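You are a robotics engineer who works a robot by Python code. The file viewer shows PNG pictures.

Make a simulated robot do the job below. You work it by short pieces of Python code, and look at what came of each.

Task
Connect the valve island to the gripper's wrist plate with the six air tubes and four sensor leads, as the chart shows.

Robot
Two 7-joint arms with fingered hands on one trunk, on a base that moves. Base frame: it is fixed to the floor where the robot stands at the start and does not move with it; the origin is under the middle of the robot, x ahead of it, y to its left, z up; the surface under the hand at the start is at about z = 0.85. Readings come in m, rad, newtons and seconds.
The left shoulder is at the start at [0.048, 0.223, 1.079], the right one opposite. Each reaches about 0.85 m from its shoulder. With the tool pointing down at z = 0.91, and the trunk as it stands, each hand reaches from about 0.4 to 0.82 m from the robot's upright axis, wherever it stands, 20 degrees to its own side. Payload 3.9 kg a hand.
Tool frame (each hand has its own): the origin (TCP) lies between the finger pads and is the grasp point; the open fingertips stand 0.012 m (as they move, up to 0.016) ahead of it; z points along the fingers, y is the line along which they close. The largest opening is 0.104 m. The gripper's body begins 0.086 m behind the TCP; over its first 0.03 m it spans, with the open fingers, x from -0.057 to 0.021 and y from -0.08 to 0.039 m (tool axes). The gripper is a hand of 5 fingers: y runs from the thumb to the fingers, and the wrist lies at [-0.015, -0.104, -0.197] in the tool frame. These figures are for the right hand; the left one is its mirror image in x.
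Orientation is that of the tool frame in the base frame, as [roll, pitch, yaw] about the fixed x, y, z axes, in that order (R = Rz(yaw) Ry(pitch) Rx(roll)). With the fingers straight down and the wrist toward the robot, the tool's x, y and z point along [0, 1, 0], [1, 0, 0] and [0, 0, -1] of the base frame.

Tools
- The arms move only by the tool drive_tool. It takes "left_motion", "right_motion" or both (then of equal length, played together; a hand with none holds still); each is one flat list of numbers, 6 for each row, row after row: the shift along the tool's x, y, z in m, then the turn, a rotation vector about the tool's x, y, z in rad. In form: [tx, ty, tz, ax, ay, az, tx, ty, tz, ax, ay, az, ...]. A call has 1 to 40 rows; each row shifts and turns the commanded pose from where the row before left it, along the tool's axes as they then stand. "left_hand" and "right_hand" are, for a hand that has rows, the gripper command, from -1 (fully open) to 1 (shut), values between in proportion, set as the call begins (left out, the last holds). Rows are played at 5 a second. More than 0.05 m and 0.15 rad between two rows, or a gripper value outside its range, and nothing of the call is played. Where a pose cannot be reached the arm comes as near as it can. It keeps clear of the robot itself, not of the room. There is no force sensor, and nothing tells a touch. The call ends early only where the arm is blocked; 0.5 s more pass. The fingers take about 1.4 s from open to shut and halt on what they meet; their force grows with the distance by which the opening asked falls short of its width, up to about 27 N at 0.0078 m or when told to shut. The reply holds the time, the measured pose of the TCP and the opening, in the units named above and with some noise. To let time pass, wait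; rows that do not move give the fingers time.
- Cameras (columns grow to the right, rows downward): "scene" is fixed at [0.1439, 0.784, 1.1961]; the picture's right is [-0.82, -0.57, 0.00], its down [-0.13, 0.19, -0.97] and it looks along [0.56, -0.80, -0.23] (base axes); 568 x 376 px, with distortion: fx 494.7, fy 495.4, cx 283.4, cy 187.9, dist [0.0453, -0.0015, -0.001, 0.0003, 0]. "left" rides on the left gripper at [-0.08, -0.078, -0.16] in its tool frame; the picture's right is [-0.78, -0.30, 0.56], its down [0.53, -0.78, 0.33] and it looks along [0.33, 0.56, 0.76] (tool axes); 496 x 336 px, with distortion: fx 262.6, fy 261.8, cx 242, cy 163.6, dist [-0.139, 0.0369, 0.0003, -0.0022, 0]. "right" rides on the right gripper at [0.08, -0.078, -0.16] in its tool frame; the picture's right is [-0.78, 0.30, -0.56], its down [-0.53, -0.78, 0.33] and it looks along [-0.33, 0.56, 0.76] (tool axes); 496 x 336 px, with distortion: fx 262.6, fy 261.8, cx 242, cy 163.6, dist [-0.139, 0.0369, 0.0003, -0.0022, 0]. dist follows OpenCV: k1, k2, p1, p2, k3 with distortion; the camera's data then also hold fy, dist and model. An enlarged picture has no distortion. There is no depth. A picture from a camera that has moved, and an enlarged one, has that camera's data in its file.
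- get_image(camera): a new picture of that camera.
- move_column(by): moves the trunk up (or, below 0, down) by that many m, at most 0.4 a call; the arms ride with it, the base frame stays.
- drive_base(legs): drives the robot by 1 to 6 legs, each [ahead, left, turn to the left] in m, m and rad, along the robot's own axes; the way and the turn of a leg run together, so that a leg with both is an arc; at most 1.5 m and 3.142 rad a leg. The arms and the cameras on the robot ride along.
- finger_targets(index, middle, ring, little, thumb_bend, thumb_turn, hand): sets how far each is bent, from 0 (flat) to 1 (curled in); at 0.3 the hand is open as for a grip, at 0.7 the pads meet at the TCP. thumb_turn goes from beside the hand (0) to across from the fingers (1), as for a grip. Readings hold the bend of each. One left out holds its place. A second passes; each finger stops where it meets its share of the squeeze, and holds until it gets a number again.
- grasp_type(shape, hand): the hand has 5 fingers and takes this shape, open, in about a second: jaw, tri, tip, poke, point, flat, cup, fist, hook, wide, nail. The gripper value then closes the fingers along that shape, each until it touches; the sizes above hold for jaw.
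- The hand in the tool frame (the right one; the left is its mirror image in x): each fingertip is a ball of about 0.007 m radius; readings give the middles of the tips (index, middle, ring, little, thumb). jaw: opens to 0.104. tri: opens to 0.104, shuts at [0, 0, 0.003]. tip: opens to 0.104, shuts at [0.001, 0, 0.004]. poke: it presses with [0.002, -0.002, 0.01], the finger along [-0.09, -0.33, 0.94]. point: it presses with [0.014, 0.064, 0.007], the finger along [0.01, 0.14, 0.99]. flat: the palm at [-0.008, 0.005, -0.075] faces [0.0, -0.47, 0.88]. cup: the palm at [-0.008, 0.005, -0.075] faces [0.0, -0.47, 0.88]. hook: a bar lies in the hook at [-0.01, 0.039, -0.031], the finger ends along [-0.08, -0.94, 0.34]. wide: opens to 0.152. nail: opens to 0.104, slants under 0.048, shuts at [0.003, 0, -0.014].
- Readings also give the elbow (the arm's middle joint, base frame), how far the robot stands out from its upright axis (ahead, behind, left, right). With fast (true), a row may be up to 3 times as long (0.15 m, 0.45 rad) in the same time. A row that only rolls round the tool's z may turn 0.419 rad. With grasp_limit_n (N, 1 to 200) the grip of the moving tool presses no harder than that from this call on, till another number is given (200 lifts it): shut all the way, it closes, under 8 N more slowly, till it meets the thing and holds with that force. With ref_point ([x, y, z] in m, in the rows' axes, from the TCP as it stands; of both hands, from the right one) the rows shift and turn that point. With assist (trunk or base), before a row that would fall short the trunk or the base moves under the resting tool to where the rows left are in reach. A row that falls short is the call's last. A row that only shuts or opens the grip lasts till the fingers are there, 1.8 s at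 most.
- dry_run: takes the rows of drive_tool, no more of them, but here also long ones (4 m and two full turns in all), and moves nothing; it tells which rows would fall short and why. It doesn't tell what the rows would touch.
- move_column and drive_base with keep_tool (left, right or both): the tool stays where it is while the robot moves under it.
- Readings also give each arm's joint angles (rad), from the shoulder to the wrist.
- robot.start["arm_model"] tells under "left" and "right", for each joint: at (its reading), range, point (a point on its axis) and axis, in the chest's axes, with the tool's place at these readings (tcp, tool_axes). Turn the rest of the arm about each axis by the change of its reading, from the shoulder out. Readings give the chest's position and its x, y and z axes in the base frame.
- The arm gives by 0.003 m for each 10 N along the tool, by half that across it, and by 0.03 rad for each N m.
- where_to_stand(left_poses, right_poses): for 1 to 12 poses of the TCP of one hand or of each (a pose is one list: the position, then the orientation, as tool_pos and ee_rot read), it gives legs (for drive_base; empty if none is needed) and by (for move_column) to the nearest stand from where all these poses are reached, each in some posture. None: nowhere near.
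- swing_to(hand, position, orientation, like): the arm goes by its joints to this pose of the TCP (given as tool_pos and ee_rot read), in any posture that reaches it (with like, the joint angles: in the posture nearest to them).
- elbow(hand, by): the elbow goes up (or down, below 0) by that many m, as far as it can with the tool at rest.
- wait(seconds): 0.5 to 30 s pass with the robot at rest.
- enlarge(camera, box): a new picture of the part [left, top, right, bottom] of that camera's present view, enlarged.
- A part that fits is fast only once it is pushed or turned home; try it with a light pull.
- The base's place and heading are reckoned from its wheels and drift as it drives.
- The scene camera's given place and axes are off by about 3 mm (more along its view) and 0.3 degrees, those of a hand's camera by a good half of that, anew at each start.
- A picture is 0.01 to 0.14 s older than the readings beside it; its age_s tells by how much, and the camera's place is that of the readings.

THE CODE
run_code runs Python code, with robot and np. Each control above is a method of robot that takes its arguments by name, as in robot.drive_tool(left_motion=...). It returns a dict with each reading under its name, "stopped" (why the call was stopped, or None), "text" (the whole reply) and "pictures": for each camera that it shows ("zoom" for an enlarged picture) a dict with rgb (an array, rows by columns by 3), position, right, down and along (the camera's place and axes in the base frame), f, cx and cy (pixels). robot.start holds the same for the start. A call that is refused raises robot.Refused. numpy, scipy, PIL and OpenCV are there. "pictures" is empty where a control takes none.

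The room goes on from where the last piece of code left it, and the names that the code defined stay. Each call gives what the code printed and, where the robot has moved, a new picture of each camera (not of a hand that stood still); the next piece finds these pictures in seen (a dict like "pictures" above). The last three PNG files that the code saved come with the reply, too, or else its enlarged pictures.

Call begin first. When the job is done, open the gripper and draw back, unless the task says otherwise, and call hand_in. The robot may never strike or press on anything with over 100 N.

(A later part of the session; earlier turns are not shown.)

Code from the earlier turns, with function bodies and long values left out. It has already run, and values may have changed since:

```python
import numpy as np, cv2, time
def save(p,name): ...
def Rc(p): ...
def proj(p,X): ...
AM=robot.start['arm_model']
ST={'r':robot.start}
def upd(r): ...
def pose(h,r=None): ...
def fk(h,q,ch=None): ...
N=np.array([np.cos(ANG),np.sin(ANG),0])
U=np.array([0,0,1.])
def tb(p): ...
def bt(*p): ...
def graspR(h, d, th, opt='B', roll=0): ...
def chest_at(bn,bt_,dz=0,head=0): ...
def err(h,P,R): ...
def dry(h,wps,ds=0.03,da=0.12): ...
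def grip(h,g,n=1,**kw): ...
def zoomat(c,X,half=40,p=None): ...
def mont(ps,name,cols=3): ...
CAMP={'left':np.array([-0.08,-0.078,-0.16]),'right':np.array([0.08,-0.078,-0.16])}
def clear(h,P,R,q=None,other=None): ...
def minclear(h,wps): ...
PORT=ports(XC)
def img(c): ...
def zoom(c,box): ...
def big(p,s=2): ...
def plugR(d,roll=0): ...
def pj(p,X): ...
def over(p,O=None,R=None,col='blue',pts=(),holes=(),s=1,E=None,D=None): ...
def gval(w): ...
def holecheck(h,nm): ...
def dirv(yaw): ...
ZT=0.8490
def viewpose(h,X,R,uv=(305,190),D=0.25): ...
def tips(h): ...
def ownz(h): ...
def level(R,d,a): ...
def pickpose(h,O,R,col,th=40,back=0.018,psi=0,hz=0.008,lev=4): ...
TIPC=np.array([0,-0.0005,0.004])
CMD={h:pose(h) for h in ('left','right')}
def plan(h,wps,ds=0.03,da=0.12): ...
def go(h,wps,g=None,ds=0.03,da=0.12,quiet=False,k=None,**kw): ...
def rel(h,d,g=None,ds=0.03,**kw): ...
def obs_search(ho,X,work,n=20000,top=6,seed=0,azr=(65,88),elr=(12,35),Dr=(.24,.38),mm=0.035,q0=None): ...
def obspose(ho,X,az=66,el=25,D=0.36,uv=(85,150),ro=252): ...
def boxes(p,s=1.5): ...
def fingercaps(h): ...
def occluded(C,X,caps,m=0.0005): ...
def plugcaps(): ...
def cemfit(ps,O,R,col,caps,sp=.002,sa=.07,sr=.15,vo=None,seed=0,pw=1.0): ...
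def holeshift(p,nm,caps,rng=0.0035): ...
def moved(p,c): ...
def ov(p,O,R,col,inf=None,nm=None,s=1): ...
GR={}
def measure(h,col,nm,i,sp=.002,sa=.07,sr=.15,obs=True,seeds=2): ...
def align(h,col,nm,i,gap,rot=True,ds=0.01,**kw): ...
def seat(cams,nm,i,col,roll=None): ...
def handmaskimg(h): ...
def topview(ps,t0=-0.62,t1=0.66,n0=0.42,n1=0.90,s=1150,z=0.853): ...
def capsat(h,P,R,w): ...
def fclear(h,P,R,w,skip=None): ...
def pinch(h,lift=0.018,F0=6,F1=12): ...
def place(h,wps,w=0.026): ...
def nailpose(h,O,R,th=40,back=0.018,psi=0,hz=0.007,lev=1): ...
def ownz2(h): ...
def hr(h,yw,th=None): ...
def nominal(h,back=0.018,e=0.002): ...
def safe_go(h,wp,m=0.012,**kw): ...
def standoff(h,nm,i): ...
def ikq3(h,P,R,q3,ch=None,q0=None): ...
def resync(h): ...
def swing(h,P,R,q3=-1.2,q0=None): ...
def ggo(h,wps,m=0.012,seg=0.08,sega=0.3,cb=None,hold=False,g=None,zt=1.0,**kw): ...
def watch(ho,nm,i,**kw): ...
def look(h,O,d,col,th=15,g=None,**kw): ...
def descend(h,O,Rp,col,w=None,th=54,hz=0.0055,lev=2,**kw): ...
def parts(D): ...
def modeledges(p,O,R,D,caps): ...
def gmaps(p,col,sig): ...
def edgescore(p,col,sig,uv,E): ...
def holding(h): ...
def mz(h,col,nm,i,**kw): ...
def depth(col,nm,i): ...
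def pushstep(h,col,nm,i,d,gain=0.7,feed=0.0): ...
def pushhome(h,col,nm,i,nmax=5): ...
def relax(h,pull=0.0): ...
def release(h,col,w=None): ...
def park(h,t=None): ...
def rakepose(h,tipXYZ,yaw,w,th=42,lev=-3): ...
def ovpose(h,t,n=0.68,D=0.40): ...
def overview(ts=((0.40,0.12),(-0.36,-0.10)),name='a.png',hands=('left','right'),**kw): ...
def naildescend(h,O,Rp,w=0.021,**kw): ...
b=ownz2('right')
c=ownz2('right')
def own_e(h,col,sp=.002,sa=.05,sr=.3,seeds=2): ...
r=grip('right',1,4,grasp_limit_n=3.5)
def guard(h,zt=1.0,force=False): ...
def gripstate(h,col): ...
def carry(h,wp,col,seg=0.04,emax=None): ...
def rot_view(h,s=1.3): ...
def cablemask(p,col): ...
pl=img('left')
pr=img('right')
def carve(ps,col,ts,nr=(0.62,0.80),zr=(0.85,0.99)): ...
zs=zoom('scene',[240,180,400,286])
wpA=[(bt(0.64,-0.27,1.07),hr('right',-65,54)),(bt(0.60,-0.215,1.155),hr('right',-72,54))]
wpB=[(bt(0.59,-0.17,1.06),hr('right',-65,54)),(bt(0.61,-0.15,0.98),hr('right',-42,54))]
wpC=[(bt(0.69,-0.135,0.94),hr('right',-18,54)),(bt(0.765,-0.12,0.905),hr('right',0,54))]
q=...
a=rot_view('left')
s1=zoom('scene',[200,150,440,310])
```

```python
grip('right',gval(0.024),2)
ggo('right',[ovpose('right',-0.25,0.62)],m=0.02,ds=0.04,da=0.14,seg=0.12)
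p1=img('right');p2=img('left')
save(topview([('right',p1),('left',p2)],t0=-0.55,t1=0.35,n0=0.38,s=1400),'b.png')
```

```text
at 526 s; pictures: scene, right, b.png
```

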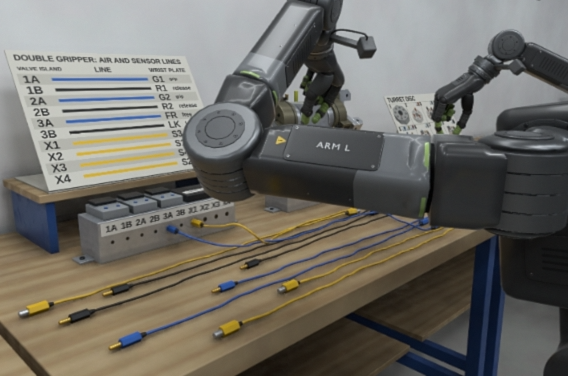

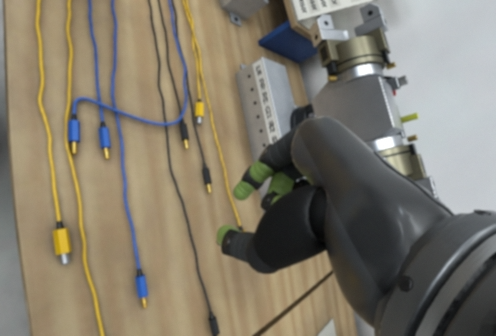

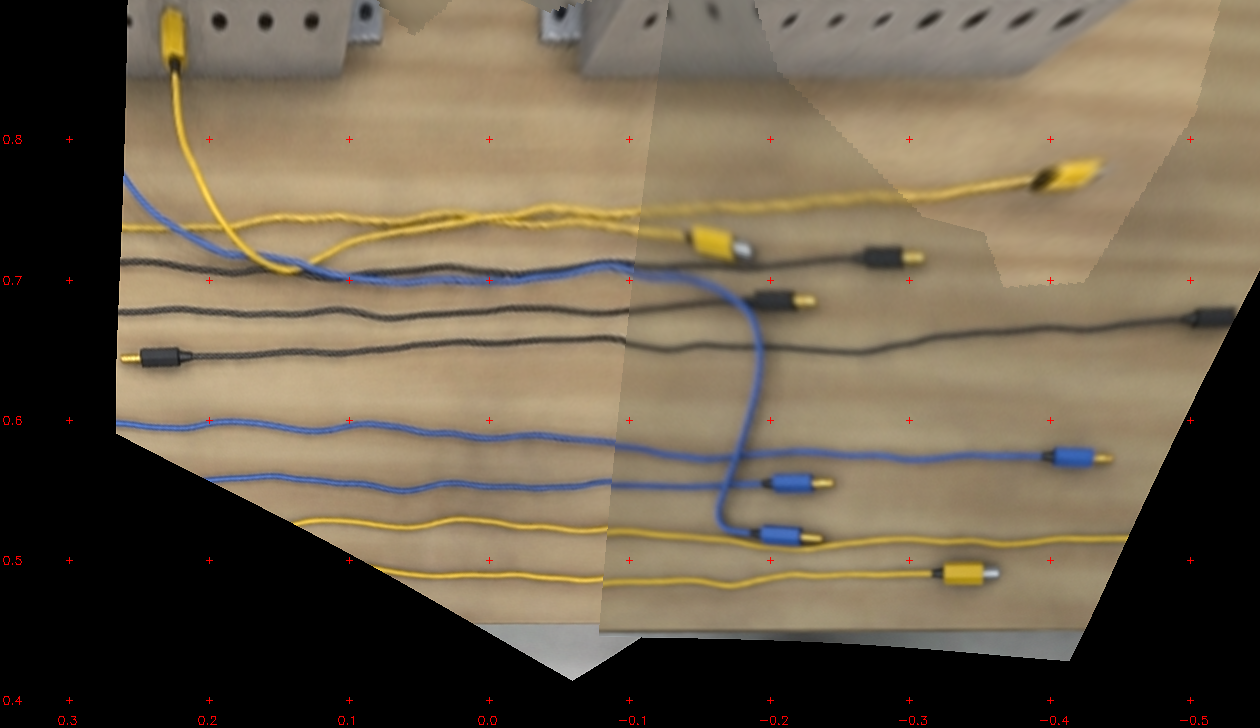

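```python
park('right',-0.30)
w=viewpose('left',bt(0.76,0.25,0.87),graspR('left',dirv(0),30),(320,170),0.30)
ggo('left',[w],m=0.03,ds=0.04,da=0.14,seg=0.12);pa=img('left')
w=viewpose('left',bt(0.76,0.25,0.87),graspR('left',dirv(60),10),(320,150),0.30)
ggo('left',[w],m=0.02,ds=0.04,da=0.14,seg=0.12);pb=img('left')
def carve_n(ps,col,ns,tr,zr=(0.85,0.91)):
    DT=[cv2.distanceTransform((~cablemask(p,col)).astype(np.uint8),cv2.DIST_L2,3)-cv2.distanceTransform(cablemask(p,col).astype(np.uint8),cv2.DIST_L2,3) for p in ps];out=[]
    for n in ns:
        tt,zz=np.meshgrid(np.arange(*tr,0.001),np.arange(*zr,0.001));X=bt(np.c_[np.full(tt.size,n),tt.ravel(),zz.ravel()]);c=np.zeros(len(X))
        for p,D in zip(ps,DT):
            uv=proj(p,X);H,W=D.shape;ui=np.clip(uv,0,[W-1,H-1]).round().astype(int);c+=np.minimum(D[ui[:,1],ui[:,0]],6)
        k=c<=c.min()+0.8;print(n,c.min().round(1),tb(X[k]).mean(0),tb(X[k]).std(0));out.append(tb(X[k]).mean(0))
    return out
carve_n([pa,pb],'blue',[0.80,0.785,0.77,0.755,0.74],(0.18,0.31));carve_n([pa,pb],'yellow',[0.80,0.785,0.77,0.755],(0.15,0.25))
mont([pa,pb],'a.png')
```

```text
0.8 -4.6 [0.8    0.2799 0.8829] [0.     0.0008 0.0019]
0.785 -4.2 [0.785  0.2749 0.8799] [0.     0.0012 0.0022]
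0.77 -4.2 [0.77   0.267  0.8761] [0.     0.0014 0.002 ]
0.755 -3.8 [0.755  0.2549 0.8705] [0.     0.0025 0.0034]
0.74 -4.2 [0.74   0.2403 0.8654] [0.     0.0021 0.0023]
0.8 -1.9 [0.8    0.2186 0.8844] [0.     0.001  0.0016]
0.785 -1.9 [0.785  0.2178 0.888 ] [0.     0.0011 0.0012]
0.77 -1.9 [0.77   0.2155 0.8912] [0.     0.001  0.0011]
0.755 -2.3 [0.755  0.2104 0.8943] [0.     0.0016 0.0014]
at 535 s; pictures: scene, right, left, a.png
```

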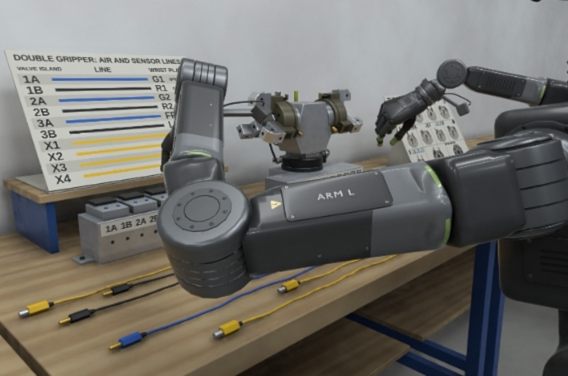

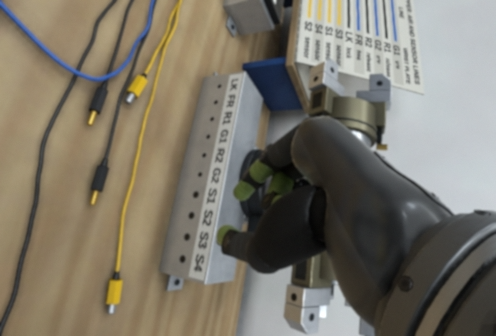

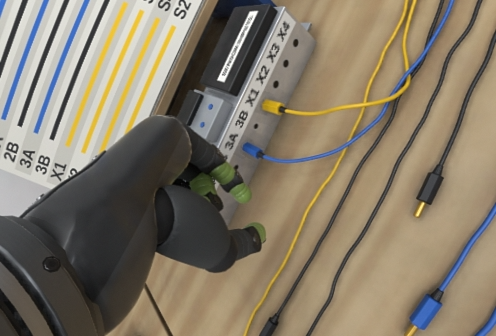

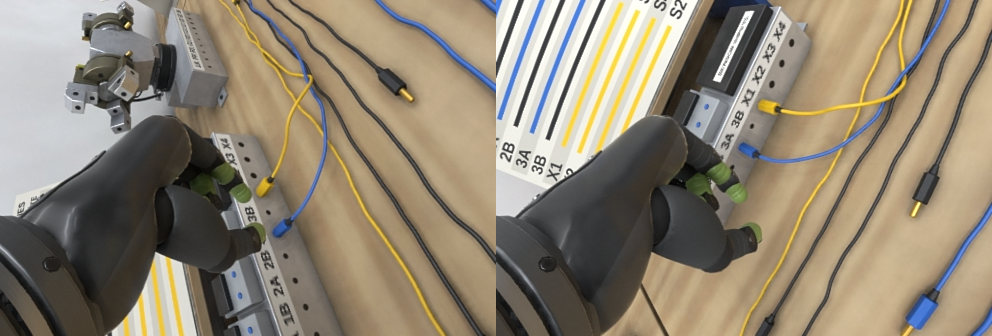

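```python
w=viewpose('right',bt(0.66,0.0,0.86),graspR('right',dirv(5),22),(335,140),0.46);print(tb(w[0]))
ggo('right',[w],m=0.03,ds=0.04,da=0.14,seg=0.12)
R=graspR('left',dirv(30),22);P=bt(0.762,0.260,0.8625)-R@TIPC;print(fclear('left',P,R,0.016))
ggo('left',[(P+U*0.07,R),(P+U*0.03,R)],g=gval(0.016),m=0.005);go('left',[(P,R)],ds=0.008,k=0);a=ownz2('left')
r=grip('left',gval(0.000),4,grasp_limit_n=3);print(r['left_grip_width']);b=ownz2('left')
go('left',[(P+bt(-0.02,0.012,0.012),R),(P+bt(-0.06,0.04,0.016),R)],ds=0.008,k=0);c=ownz2('left')
mont([a,b,c],'a.png');save(rot_view('right'),'b.png')
```

```text
[ 0.6544 -0.1482  1.1107]
[('V6b', (19.0, 12)), ('V4b', (25.5, 15))]
left at [0.7607 0.2593 0.8661] err mm [ 0.2 -0.5  0.1] deg [-0.3  0.1  0.1] w 0.0176
Traceback (most recent call last):
  File "code103", line 5, in <module>
    r=grip('left',gval(0.000),4,grasp_limit_n=3);print(r['left_grip_width']);b=ownz2('left')
Refused: 1.0096153846153846 is not a number from -1 to 1
at 542 s; pictures: scene, right, left, 920_zoom.png
```

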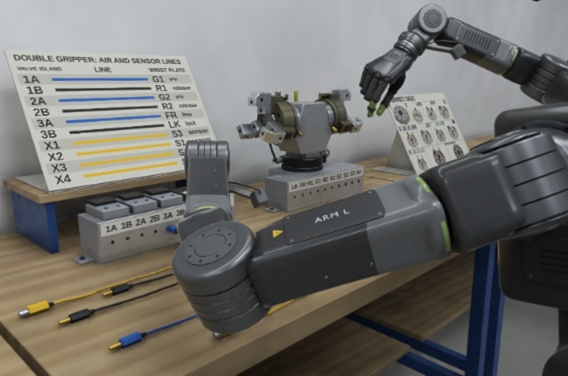

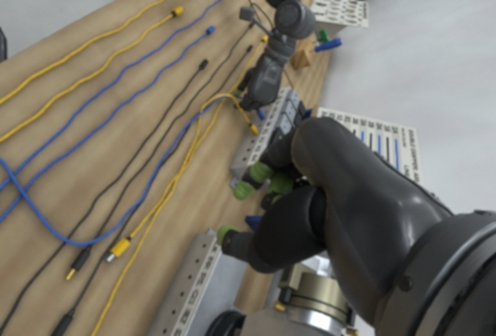

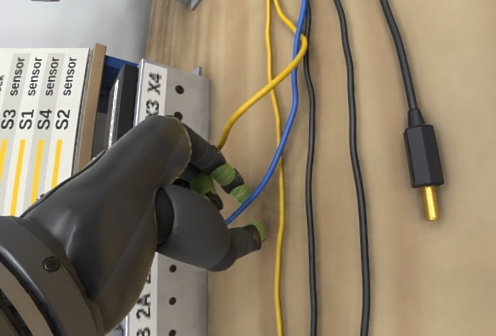

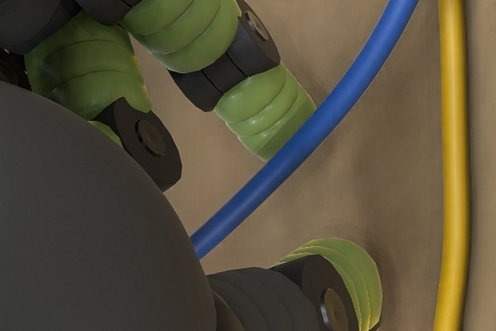

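```python
a=ownz2('left')
r=grip('left',0.97,4,grasp_limit_n=3);print(r['left_grip_width']);b=ownz2('left')
go('left',[(P+bt(-0.02,0.012,0.012),R),(P+bt(-0.06,0.04,0.016),R)],ds=0.008,k=0);c=ownz2('left')
mont([a,b,c],'a.png')
```

```text
0.0
left at [0.7041 0.2986 0.8812] err mm [-3.2  0.2  1. ] deg [ 0.1 -0.2 -0. ] w 0.0
at 547 s; pictures: scene, left, a.png
```

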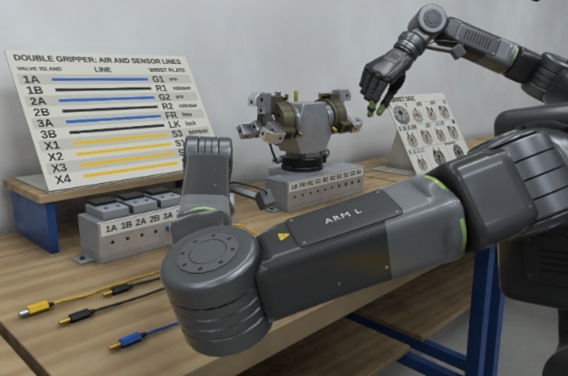

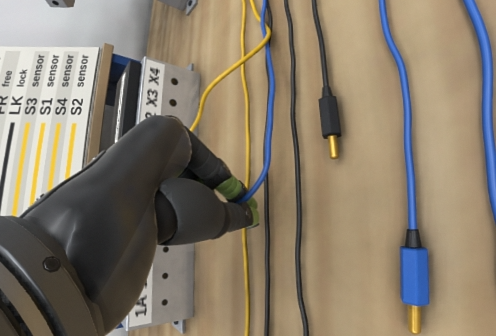

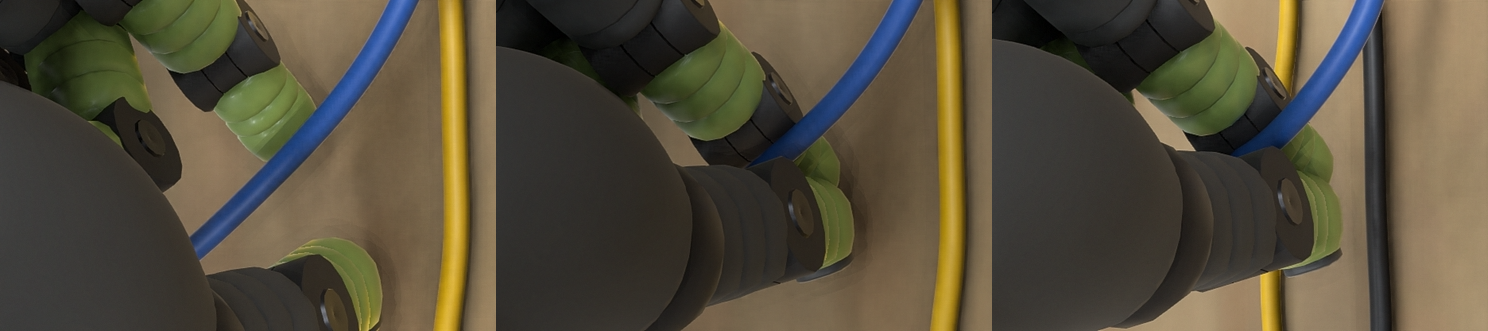

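```python
r=upd(robot.wait(seconds=0.5));print(err('left',*CMD['left']))
z=zoomat('right',bt(0.77,0.27,0.88),48);z2=zoomat('right',PORT['V'][4]-0.012*N,42)
mont([over(z2,PORT['V'][4],plugR(N,-0.4),'blue'),z,img('right')],'a.png')
```

```text
(array([-0.0033,  0.0001,  0.0011]), array([ 0.0866, -0.2128, -0.037 ]))
at 547 s; pictures: scene, a.png
```

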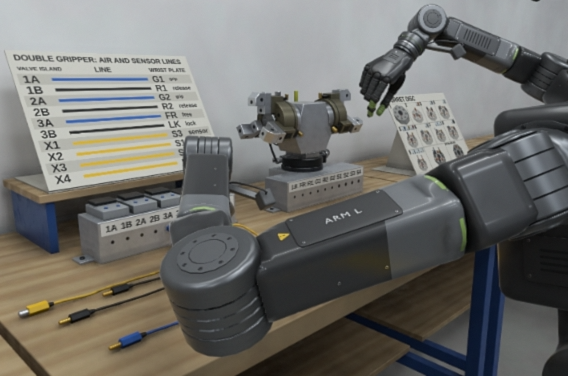

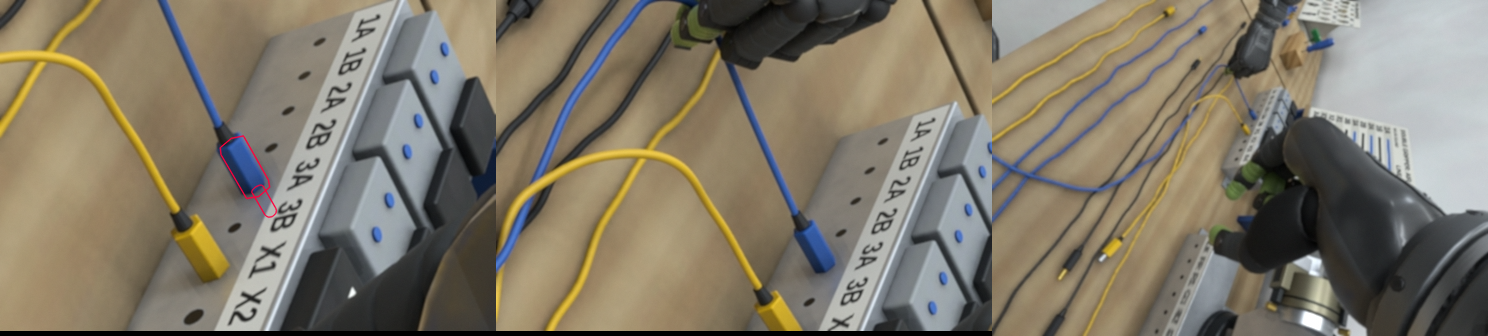

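```python
r=grip('left',gval(0.004),4);print(r['left_grip_width'],err('left',*CMD['left'])[0]*1000);a=ownz2('left')
ims=[a]
for d in ((-0.015,0.015,0),(-0.015,0.015,0)):
    rel('left',d,ds=0.008,k=0);ims.append(ownz2('left'))
mont(ims,'a.png');save(topview([('right',img('right'))],t0=-0.35,t1=0.45,n0=0.45,s=1200),'b.png')
```

```text
0.0051 [-0.299  -0.0871  1.1087]
left at [0.6868 0.3135 0.8826] err mm [-0.9  0.3 -0.4] deg [ 0.1 -0.2 -0. ] w 0.0057
left at [0.6708 0.3287 0.8821] err mm [0.2 0.1 0.1] deg [ 0.1 -0.2 -0. ] w 0.0057
at 551 s; pictures: scene, left, a.png, b.png
```

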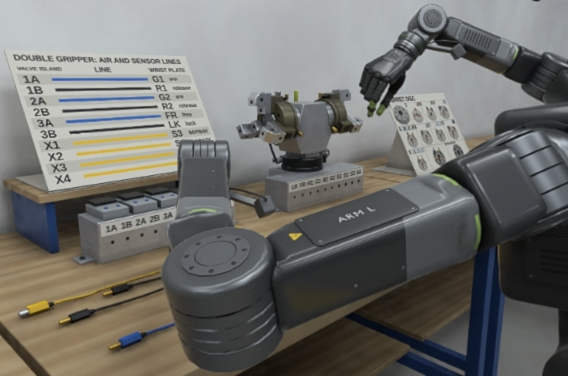

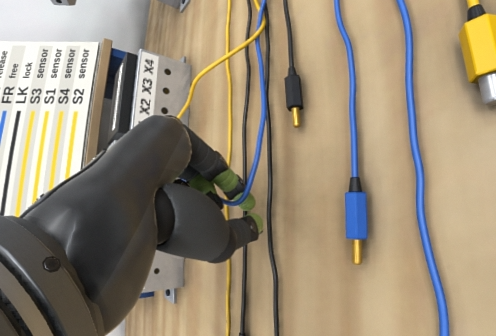

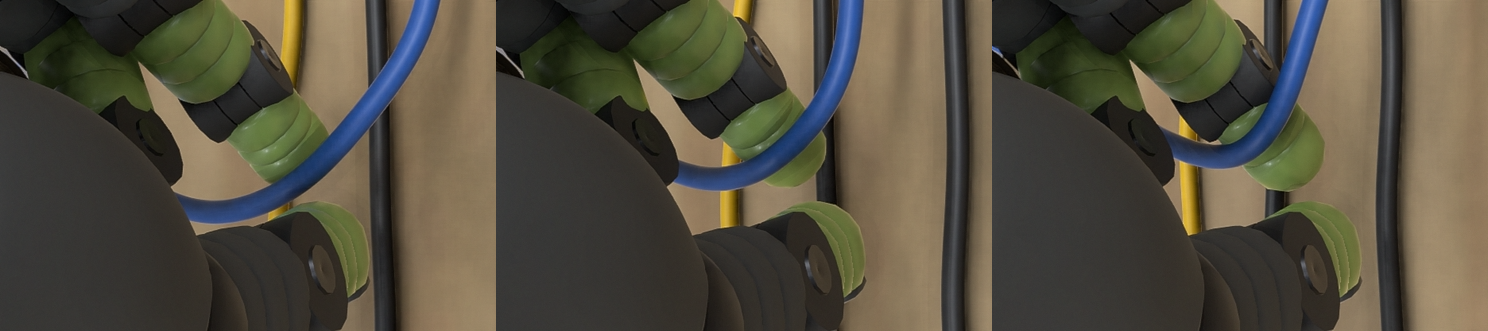

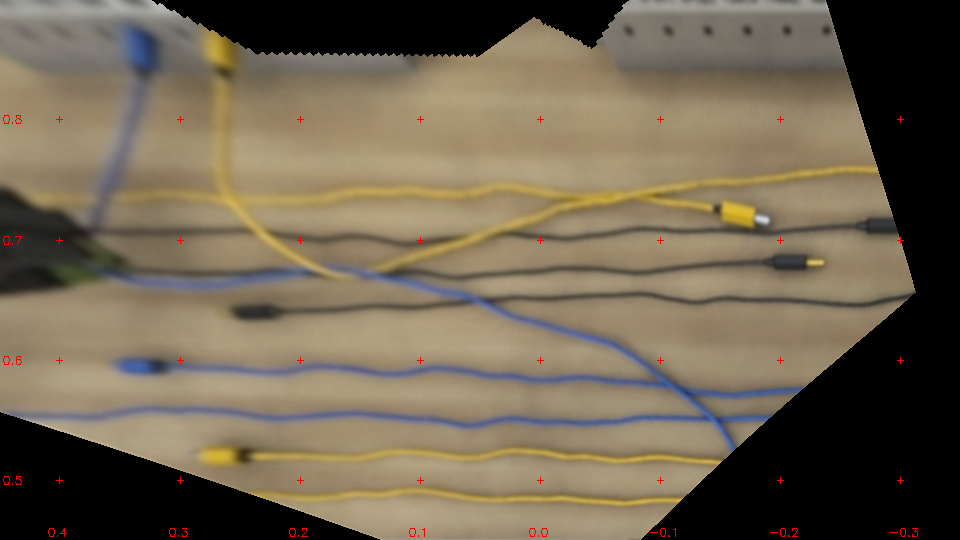

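```python
rel('left',(0.006,-0.008,-0.012),g=gval(0.03),k=0);grip('left',gval(0.03),2);rel('left',(-0.006,0.012,0.02),k=0);rel('left',(0,0,0.06))
print(ST['r']['chest position'],tb(ST['r']['chest position']))
def feas(h,P,R,ch):
    best=None;q=None
    for q3 in (-0.8,-1.3,-1.8,-2.3):
        e,q=ikq3(h,P,R,q3,ch,q0=q);z=fk(h,q,ch)[2][3][2];rg=np.array(AM[h]['range']);m=np.minimum(q-rg[:,0],rg[:,1]-q).min()
        if e<0.002 and z>0.96 and q[5]<-0.3 and (best is None or m>best[0]): best=(round(m,2),q3,round(q[5],1))
    return best
for bn,dz in ((0.14,0),(0.08,0),(0.03,0),(0.14,0.12),(0.08,0.08)):
    ch=chest_at(bn,0.03,dz)
    print(bn,dz,[feas(h,P,R,ch) for h,P,R in [('right',bt(0.517,-0.19,0.858),hr('right',-95)),('left',bt(0.525,0.255,0.858),hr('left',90)),('left',bt(0.49,0.41,0.858),hr('left',90)),('left',bt(0.74,0.56,0.858),hr('left',90)),('left',bt(0.83,0.13,0.89),hr('left',0)),('left',bt(0.83,0.40,0.89),hr('left',0)),('right',)+obspose('right',PORT['V'][0]),('right',)+obspose('right',PORT['V'][3]),('left',)+obspose('left',PORT['W'][9])]])
```

```text
left at [0.677  0.3214 0.8702] err mm [-0.  -0.5  0. ] deg [-0.  -0.3 -0. ] w 0.0304
left at [0.671  0.3323 0.8907] err mm [-0.   0.5 -0.5] deg [ 0.1 -0.2  0.1] w 0.0315
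left at [0.6722 0.3329 0.9495] err mm [-1.2 -0.1  0.7] deg [ 0.1 -0.2 -0. ] w 0.0315
[0.1569, 0.0033, 1.0851] [0.1538 0.031  1.0851]
0.14 0 [None, None, None, (np.float64(0.77), -1.8, np.float64(-1.2)), (np.float64(1.03), -1.3, np.float64(-0.5)), (np.float64(0.89), -0.8, np.float64(-0.9)), (np.float64(0.29), -1.3, np.float64(-0.7)), (np.float64(0.57), -1.3, np.float64(-0.7)), (np.float64(0.24), -1.3, np.float64(-0.7))]
0.08 0 [(np.float64(0.14), -2.3, np.float64(-1.9)), (np.float64(0.15), -2.3, np.float64(-1.9)), (np.float64(0.12), -2.3, np.float64(-1.9)), (np.float64(0.83), -1.3, np.float64(-1.2)), (np.float64(0.91), -1.3, np.float64(-0.5)), (np.float64(0.64), -0.8, np.float64(-1.0)), None, (np.float64(0.34), -1.3, np.float64(-0.9)), None]
0.03 0 [(np.float64(0.22), -2.3, np.float64(-1.8)), (np.float64(0.24), -2.3, np.float64(-1.8)), (np.float64(0.26), -2.3, np.float64(-1.7)), (np.float64(0.91), -1.3, np.float64(-1.0)), (np.float64(0.71), -1.3, np.float64(-0.6)), None, None, None, None]
0.14 0.12 [None, None, (np.float64(0.19), -0.8, np.float64(-1.8)), (np.float64(0.88), -0.8, np.float64(-1.1)), (np.float64(0.99), -1.3, np.float64(-0.3)), (np.float64(0.6), -0.8, np.float64(-0.8)), (np.float64(0.29), -1.3, np.float64(-0.6)), (np.float64(0.56), -1.3, np.float64(-0.6)), (np.float64(0.24), -1.3, np.float64(-0.6))]
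0.08 0.08 [(np.float64(0.09), -2.3, np.float64(-1.9)), (np.float64(0.1), -2.3, np.float64(-1.9)), (np.float64(0.17), -2.3, np.float64(-1.8)), (np.float64(0.94), -1.3, np.float64(-1.1)), (np.float64(0.86), -1.3, np.float64(-0.4)), (np.float64(0.45), -0.8, np.float64(-1.0)), None, (np.float64(0.35), -1.3, np.float64(-0.9)), None]
at 554 s; pictures: scene, left
```

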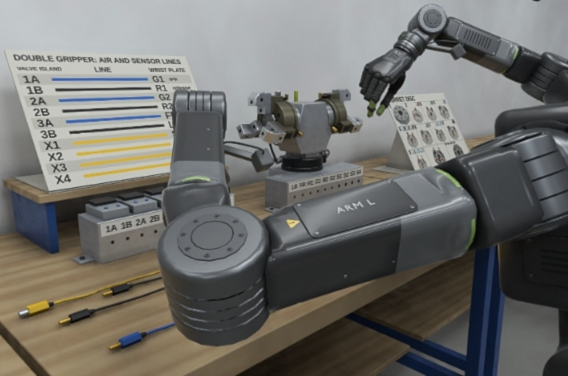

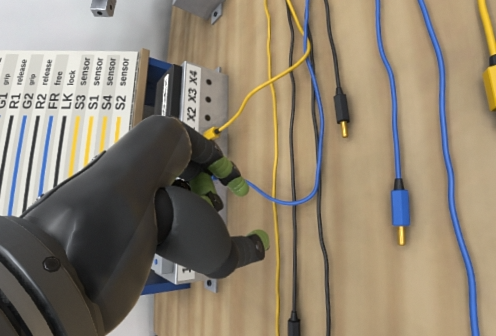

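```python
ggo('left',[(bt(0.76,0.30,1.0),graspR('left',dirv(10),35))],ds=0.04,da=0.14);ggo('right',[(bt(0.76,-0.20,1.0),graspR('right',dirv(-10),35))],ds=0.04,da=0.14)
def basemove(dn,dt=0):
    r=upd(robot.drive_base(legs=[[float(dn),float(dt),0]]));r=upd(robot.wait(seconds=0.5))
    for h in ('left','right'): CMD[h]=pose(h)
    print('base',tb(np.r_[r['robot x, y, heading'][:2],0]),r['robot x, y, heading'][2])
basemove(-0.07)
print(holecheck('left','V'));print(holecheck('right','W'));print(holecheck('left','W'));print(holecheck('right','V'));save(img('left'),'a.png')
```

```text
base [0.0732 0.0296 0.    ] -0.182
[(0, [-0.5, 0.1]), (1, [-0.5, 0.0]), (2, [-0.5, 0.0]), (3, [-0.3, 0.0]), (5, [-0.2, 0.2]), (7, [-0.1, 0.2]), (8, [-0.1, 0.1]), (9, [-0.0, 0.1])]
[(0, [-1.3, 0.9]), (1, [-1.3, 1.0]), (2, [-1.3, 1.0]), (3, [-1.3, 1.1]), (4, [-1.3, 1.2]), (5, [-1.2, 1.2]), (6, [-1.3, 1.4]), (7, [-1.4, 1.5])]
[(0, [0.3, 0.1]), (1, [0.3, 0.1]), (2, [0.4, 0.0]), (3, [0.4, 0.0]), (4, [0.5, -0.0]), (5, [0.4, -0.1])]
[(1, [-1.0, 0.5]), (2, [-1.0, 0.5]), (3, [-1.0, 0.5]), (5, [-1.0, 0.5]), (7, [-1.0, 0.6]), (5, [-1.1, 0.5]), (7, [-1.0, 0.4]), (8, [-1.1, 0.5]), (9, [-1.1, 0.5])]
at 561 s; pictures: scene, right, left, a.png
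```

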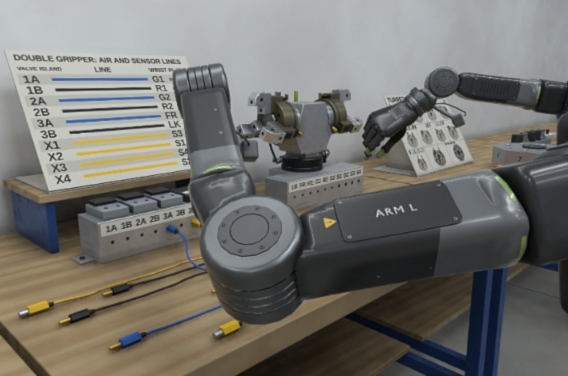

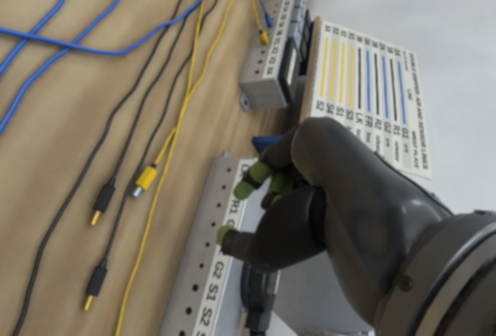

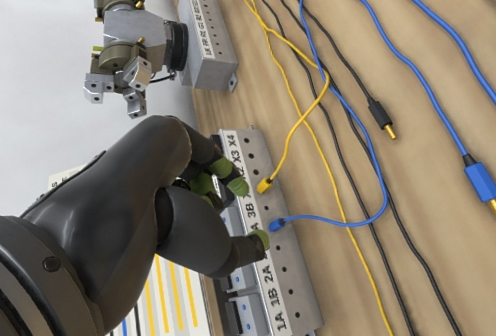

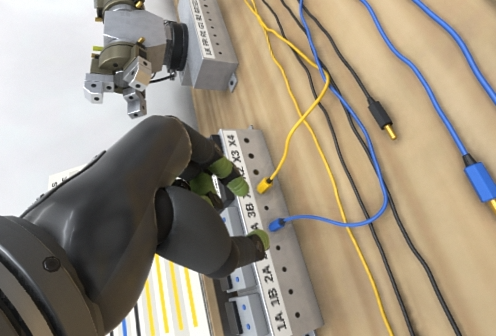

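```python
grip('right',gval(0.024),2,grasp_limit_n=6)
O,Rp,im,p=look('right',bt(0.517,-0.222,0.855),dirv(-98),'blue',ya=20,span=0.02,half=60);save(im,'a.png')
```

```text
O [ 0.541  -0.2122  0.855 ] yaw -53.1 pitch 0.0 roll 0 [112] 94 0.1 moved 2.2
at 570 s; pictures: scene, right, a.png
```

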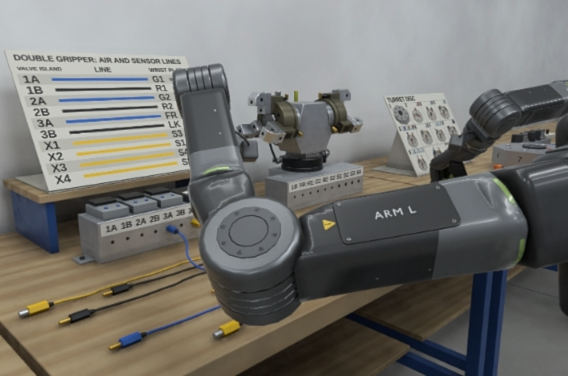

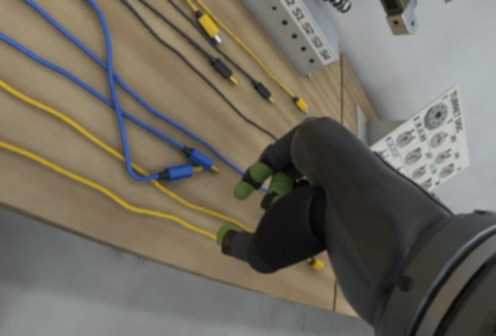

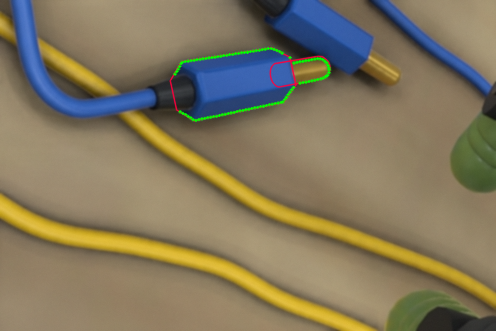

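```python
def planview(h,p,O,Rp,col,w=0.022,**kw):
    a=dict(th=54,hz=0.0055,lev=2);a.update(kw);P,R=pickpose(h,O,Rp,col,**a);X,r,k=capsat(h,P,R,w);im=p['rgb'].copy();Y=tb(X)
    for x,rr,y in zip(X,r,Y):
        dz=y[2]-(ZT+0.004)
        if dz<rr+0.001:
            ra=np.sqrt(max((rr+0.001)**2-dz**2,1e-6));an=np.linspace(0,2*np.pi,20);ring=np.c_[x[0]+ra*np.cos(an),x[1]+ra*np.sin(an),np.full(20,ZT+0.003)]
            if ((ring-p['position'])@Rc(p))[:,2].min()>0.02: cv2.polylines(im,[pj(p,ring).astype(np.int32)],True,(255,0,255),1,cv2.LINE_AA)
    return over({**p,'rgb':im},O,Rp,col)
O,Rp,im,p=look('right',O,Rp[:,0],'blue',ya=8,span=0.004,half=50)
mont([planview('right',p,O,Rp,'blue',0.018),planview('right',p,O,Rp,'blue',0.018,back=0.015,psi=-8)],'a.png')
```

```text
O [ 0.5394 -0.2124  0.855 ] yaw -53.2 pitch 0.0 roll 0 [107] 93 0.06 moved 0.7
at 574 s; pictures: scene, right, a.png
```

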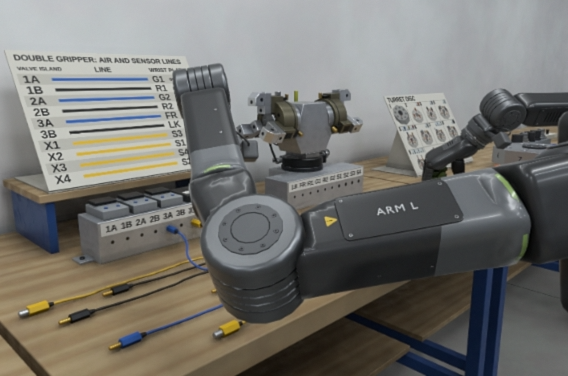

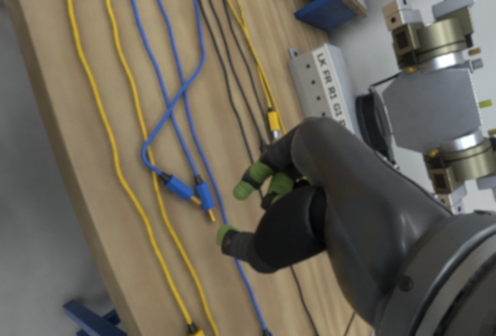

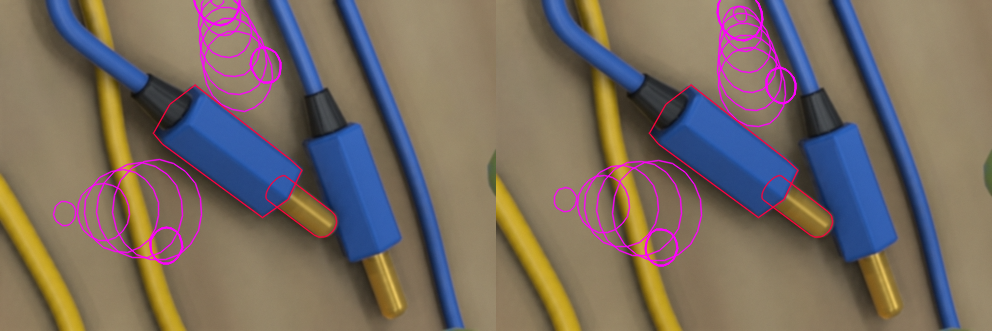

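```python
def gstate(h,col,first=False):
    P,R=pose(h);o,r=GR[h];p=ownz(h)
    fits=[cemfit([p],P+R@o,R@r,col,fingercaps(h),*((.002,.05,.3) if first else (.001,.04,.12)),[.00002],seed=k) for k in range(2 if first else 1)];fits.sort(key=lambda f:-f[2]['score']);O,Rq,inf=fits[0]
    o,r=R.T@(O-P),R.T@Rq;GR[h]=(o,r);rear=o-r[:,0]*0.026;C=CAMP[h];v=rear-C;rear=C+v*(np.linalg.norm(TIPC-r[:,0]*0.008-C)/np.linalg.norm(v))
    dn=np.array([-1 if h=='left' else 1,0,0])*np.sin(np.radians(54))+np.array([0,0,1])*np.cos(np.radians(54))
    y=r.T@np.array([0,1,0]);dev=np.degrees(np.arctan2(y[2],y[1]))%60-30
    return (rear-TIPC)@dn*1000,dev,np.degrees(np.arctan2(r[2,0],abs(r[0,0]))),np.degrees(np.arcsin(r[1,0])),ov(p,O,Rq,col,inf['info'][0]),p['rgb'][60:280,120:380]
def pick(h,O,Rp,col,spread=None,F=7,lift=0.018,**kw):
    P,R=descend(h,O,Rp,col,**kw);ims=[]
    if spread: grip(h,gval(spread),4);grip(h,gval(0.02),3)
    GR[h]=(R.T@(O+U*0.003-P),R.T@Rp);a=ownz(h)
    r=grip(h,1,grasp_limit_n=F);print('closed',*tips(h));b=ownz(h)
    rel(h,(0,0,lift),ds=0.005,k=0,quiet=True);print('hold',holding(h).round(4))
    if holding(h)<0.017: mont([a,b,ownz(h)],'a.png');raise RuntimeError('missed')
    s=gstate(h,col,True);print('e %.1f flat %.0f th %.0f yaw %.0f'%s[:4]);ST['g0']=s[:4];mont([a,b,s[4]],'a.png')
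def carry(h,wp,col,seg=0.045,de=1.0):
    ims=[]
    def cb(j):
        s=gstate(h,col);ims.append(s[5]);print(tb(CMD[h][0]).round(3),'e %.1f flat %.0f th %.0f yaw %.0f'%s[:4],'q6',ST['r'][h+'_joint angles'][5])
        if de and s[0]>ST['g0'][0]+de: raise RuntimeError('grip going')
    try: ggo(h,wp,hold=True,seg=seg,sega=0.25,cb=cb,ds=0.012,da=0.06,m=0.008)
    finally: mont(ims[-7:] or [ownz(h)],'c.png',7)
pick('right',O,Rp,'blue',spread=0.034,w=0.018,back=0.017,th=55,hz=0.0045,lev=3)
```

```text
clear [('plate', (292.6, 14)), ('fix2', (305.6, 14))] cam [ 0.3572 -0.1007  0.8789]
right at [ 0.5224 -0.2036  0.9107] err mm [-4.9  7.7 -4.9] deg [-7.6 -6.9 -0.4] w 0.0164
[1.988, 1.005, -1.969, 2.51, 0.531, -1.457, 0.754]
Traceback (most recent call last):
  File "code111", line 23, in <module>
    pick('right',O,Rp,'blue',spread=0.034,w=0.018,back=0.017,th=55,hz=0.0045,lev=3)
    ~~~~^^^^^^^^^^^^^^^^^^^^^^^^^^^^^^^^^^^^^^^^^^^^^^^^^^^^^^^^^^^^^^^^^^^^^^^^^^^
  File "code111", line 9, in pick
    P,R=descend(h,O,Rp,col,**kw);ims=[]
        ~~~~~~~^^^^^^^^^^^^^^^^^
RuntimeError: fell short
at 577 s; pictures: scene, right
```

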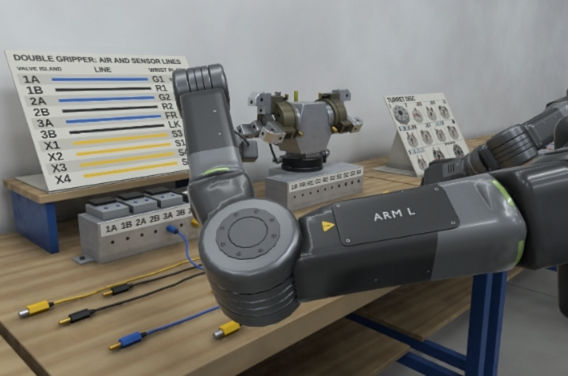

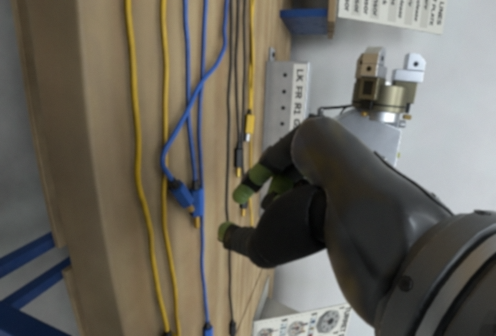

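```python
CMD['right']=pose('right');rel('right',(0.05,0,0.05),quiet=True);basemove(-0.055)
O,Rp,im,p=look('right',O,Rp[:,0],'blue',ya=8,span=0.006,half=50)
pick('right',O,Rp,'blue',spread=0.034,w=0.018,back=0.017,th=56,hz=0.0045,lev=3)
```

```text
base [0.019  0.0325 0.    ] -0.175
O [ 0.5408 -0.2125  0.855 ] yaw -53.1 pitch 0.0 roll 0 [123] 112 0.08 moved 0.4
clear [('plate', (292.0, 14)), ('fix2', (305.0, 14))] cam [ 0.3582 -0.1007  0.8757]
right at [ 0.5296 -0.1955  0.8571] err mm [-0.7 -0.5 -1.3] deg [ 0.2 -0.1 -0. ] w 0.0175
[ 0.5438 -0.1892  0.8549] [ 0.5177 -0.2093  0.8566] [1.785, 0.808, -2.059, 2.274, 0.188, -1.506, 0.796]
closed [ 0.542  -0.1908  0.8569] [ 0.5215 -0.2052  0.8576]
hold 0.025
e 2.6 flat 26 th 56 yaw 1
at 594 s; pictures: scene, right, left, a.png
```

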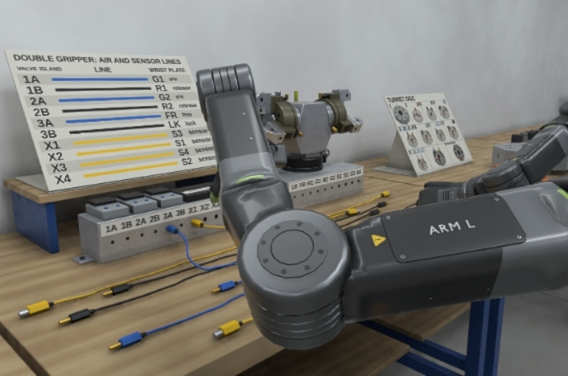

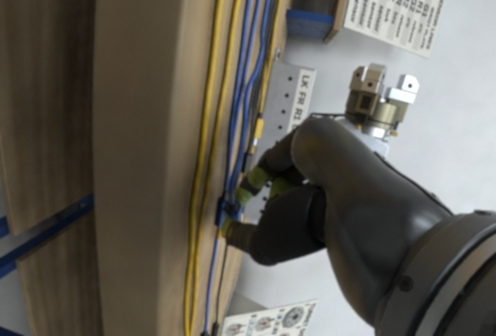

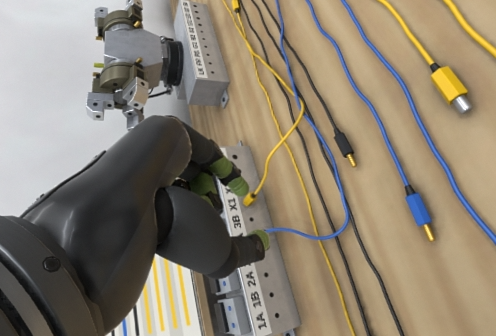

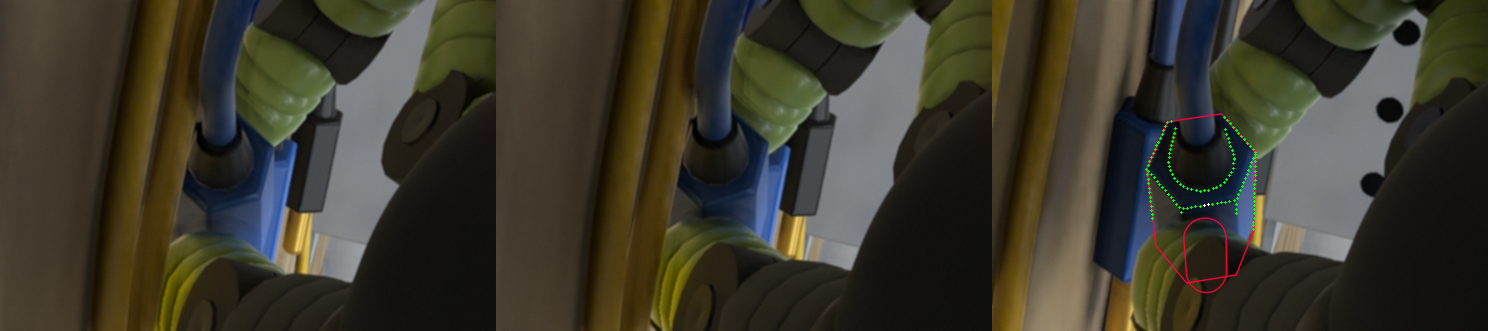

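```python
wp=[(bt(0.55,-0.195,0.895),hr('right',-48,56)),(bt(0.63,-0.175,0.90),hr('right',-25,56)),(bt(0.72,-0.135,0.90),hr('right',-5,56)),(standoff('right','W',1)[0],hr('right',0,56))]
carry('right',wp,'blue')
```

```text
[ 0.55  -0.195  0.895] e 0.2 flat 26 th 56 yaw 3 q6 -1.346
[ 0.59  -0.185  0.898] e 1.3 flat 28 th 58 yaw 4 q6 -1.016
[ 0.63  -0.175  0.9  ] e 3.1 flat 27 th 58 yaw 6 q6 -0.836
[ 0.66  -0.162  0.9  ] e 0.0 flat 28 th 58 yaw 6 q6 -0.668
[ 0.69  -0.148  0.9  ] e 3.1 flat 27 th 59 yaw 6 q6 -0.515
[ 0.72  -0.135  0.9  ] e 2.3 flat 28 th 58 yaw 5 q6 -0.508
[ 0.755 -0.126  0.896] e 2.7 flat 28 th 59 yaw 5 q6 -0.529
[ 0.79  -0.117  0.892] e 2.3 flat 27 th 59 yaw 5 q6 -0.609
at 606 s; pictures: scene, right, c.png
```

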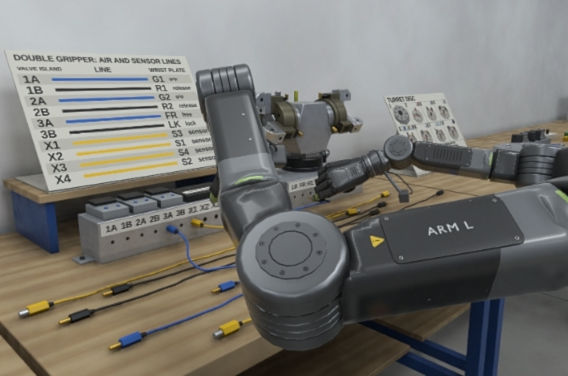

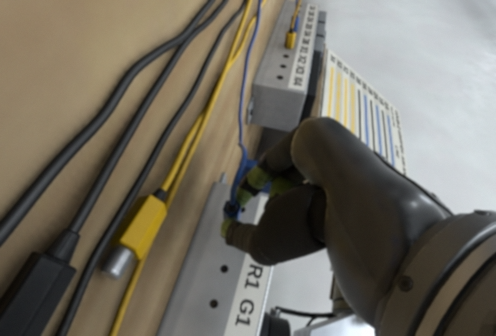

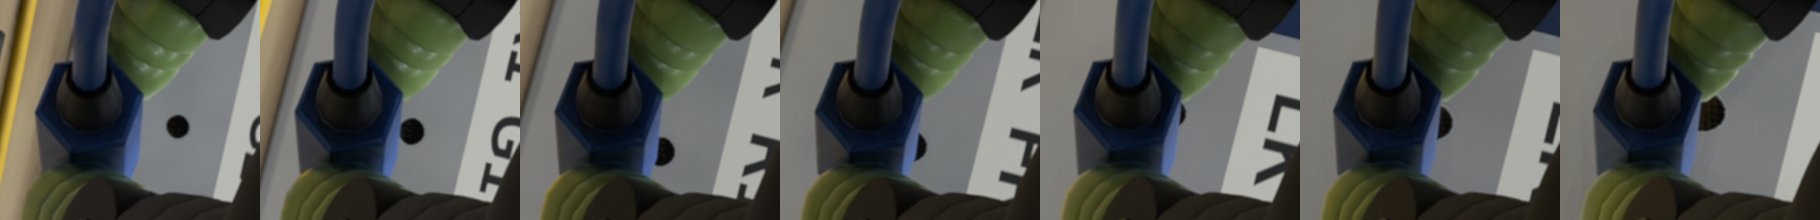

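```python
import inspect
print(holding('right'))
mont([big(img('scene'),1.3),rot_view('right'),rot_view('left')],'a.png')
```

```text
0.024356929198895334
at 606 s; pictures: none, as the robot has not moved
```

View /workdir/runs/start0/a.png

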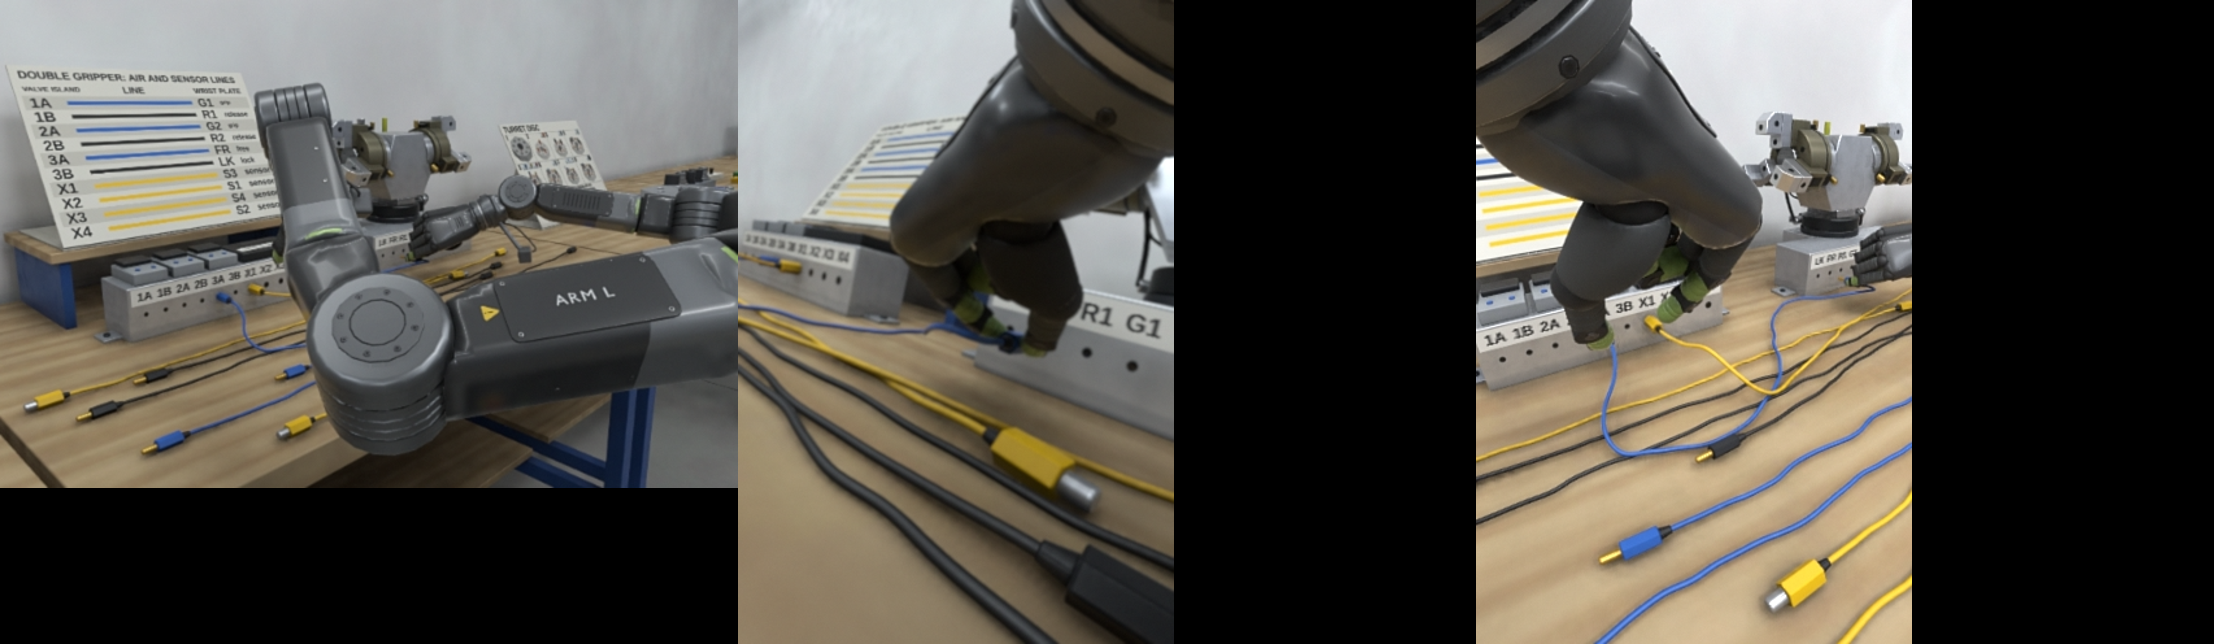

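```python
for az in (66,62,58):
    P,R=obspose('left',PORT['W'][1],az=az);print(az,tb(P),feas('left',P,R,None),minclear('left',[(P,R)]))
```

```text
66 [0.7891 0.011  1.0624] None [('fix', (0.086, 5)), ('arm', (0.111, 1)), ('valve2', (0.12, 5))]
62 [0.7802 0.0077 1.0624] None [('fix', (0.094, 5)), ('arm', (0.107, 1)), ('valve2', (0.126, 5))]
58 [0.7716 0.0037 1.0624] (np.float64(0.5), -0.8, np.float64(-1.1)) [('fix', (0.102, 5)), ('arm', (0.103, 1)), ('valve2', (0.132, 5))]
at 606 s; pictures: none, as the robot has not moved
```

```python
watch('left','W',1,az=58)
O,Rq,ims=measure('right','blue','W',1)
mont(ims,'a.png');save(rot_view('left'),'b.png')
```

```text
own holes [0.5 0.8] [0] | obs holes [1.4 1.8] [0, 1, 2, 3, 4]
O [ 0.8097 -0.1172  0.8845] yaw 4.6 pitch -2.9 roll 5 tip-hole mm [-22.1   1.5  -3. ] good [131, 119] [131, 124] [ 0.   0.   0.1 -0.1] score [128, 128] spread 0.0
tips in plug [-15.3  10.8   2.5] [-17.3 -13.4   3.2] w 0.0116
at 611 s; pictures: scene, left, a.png, b.png
```

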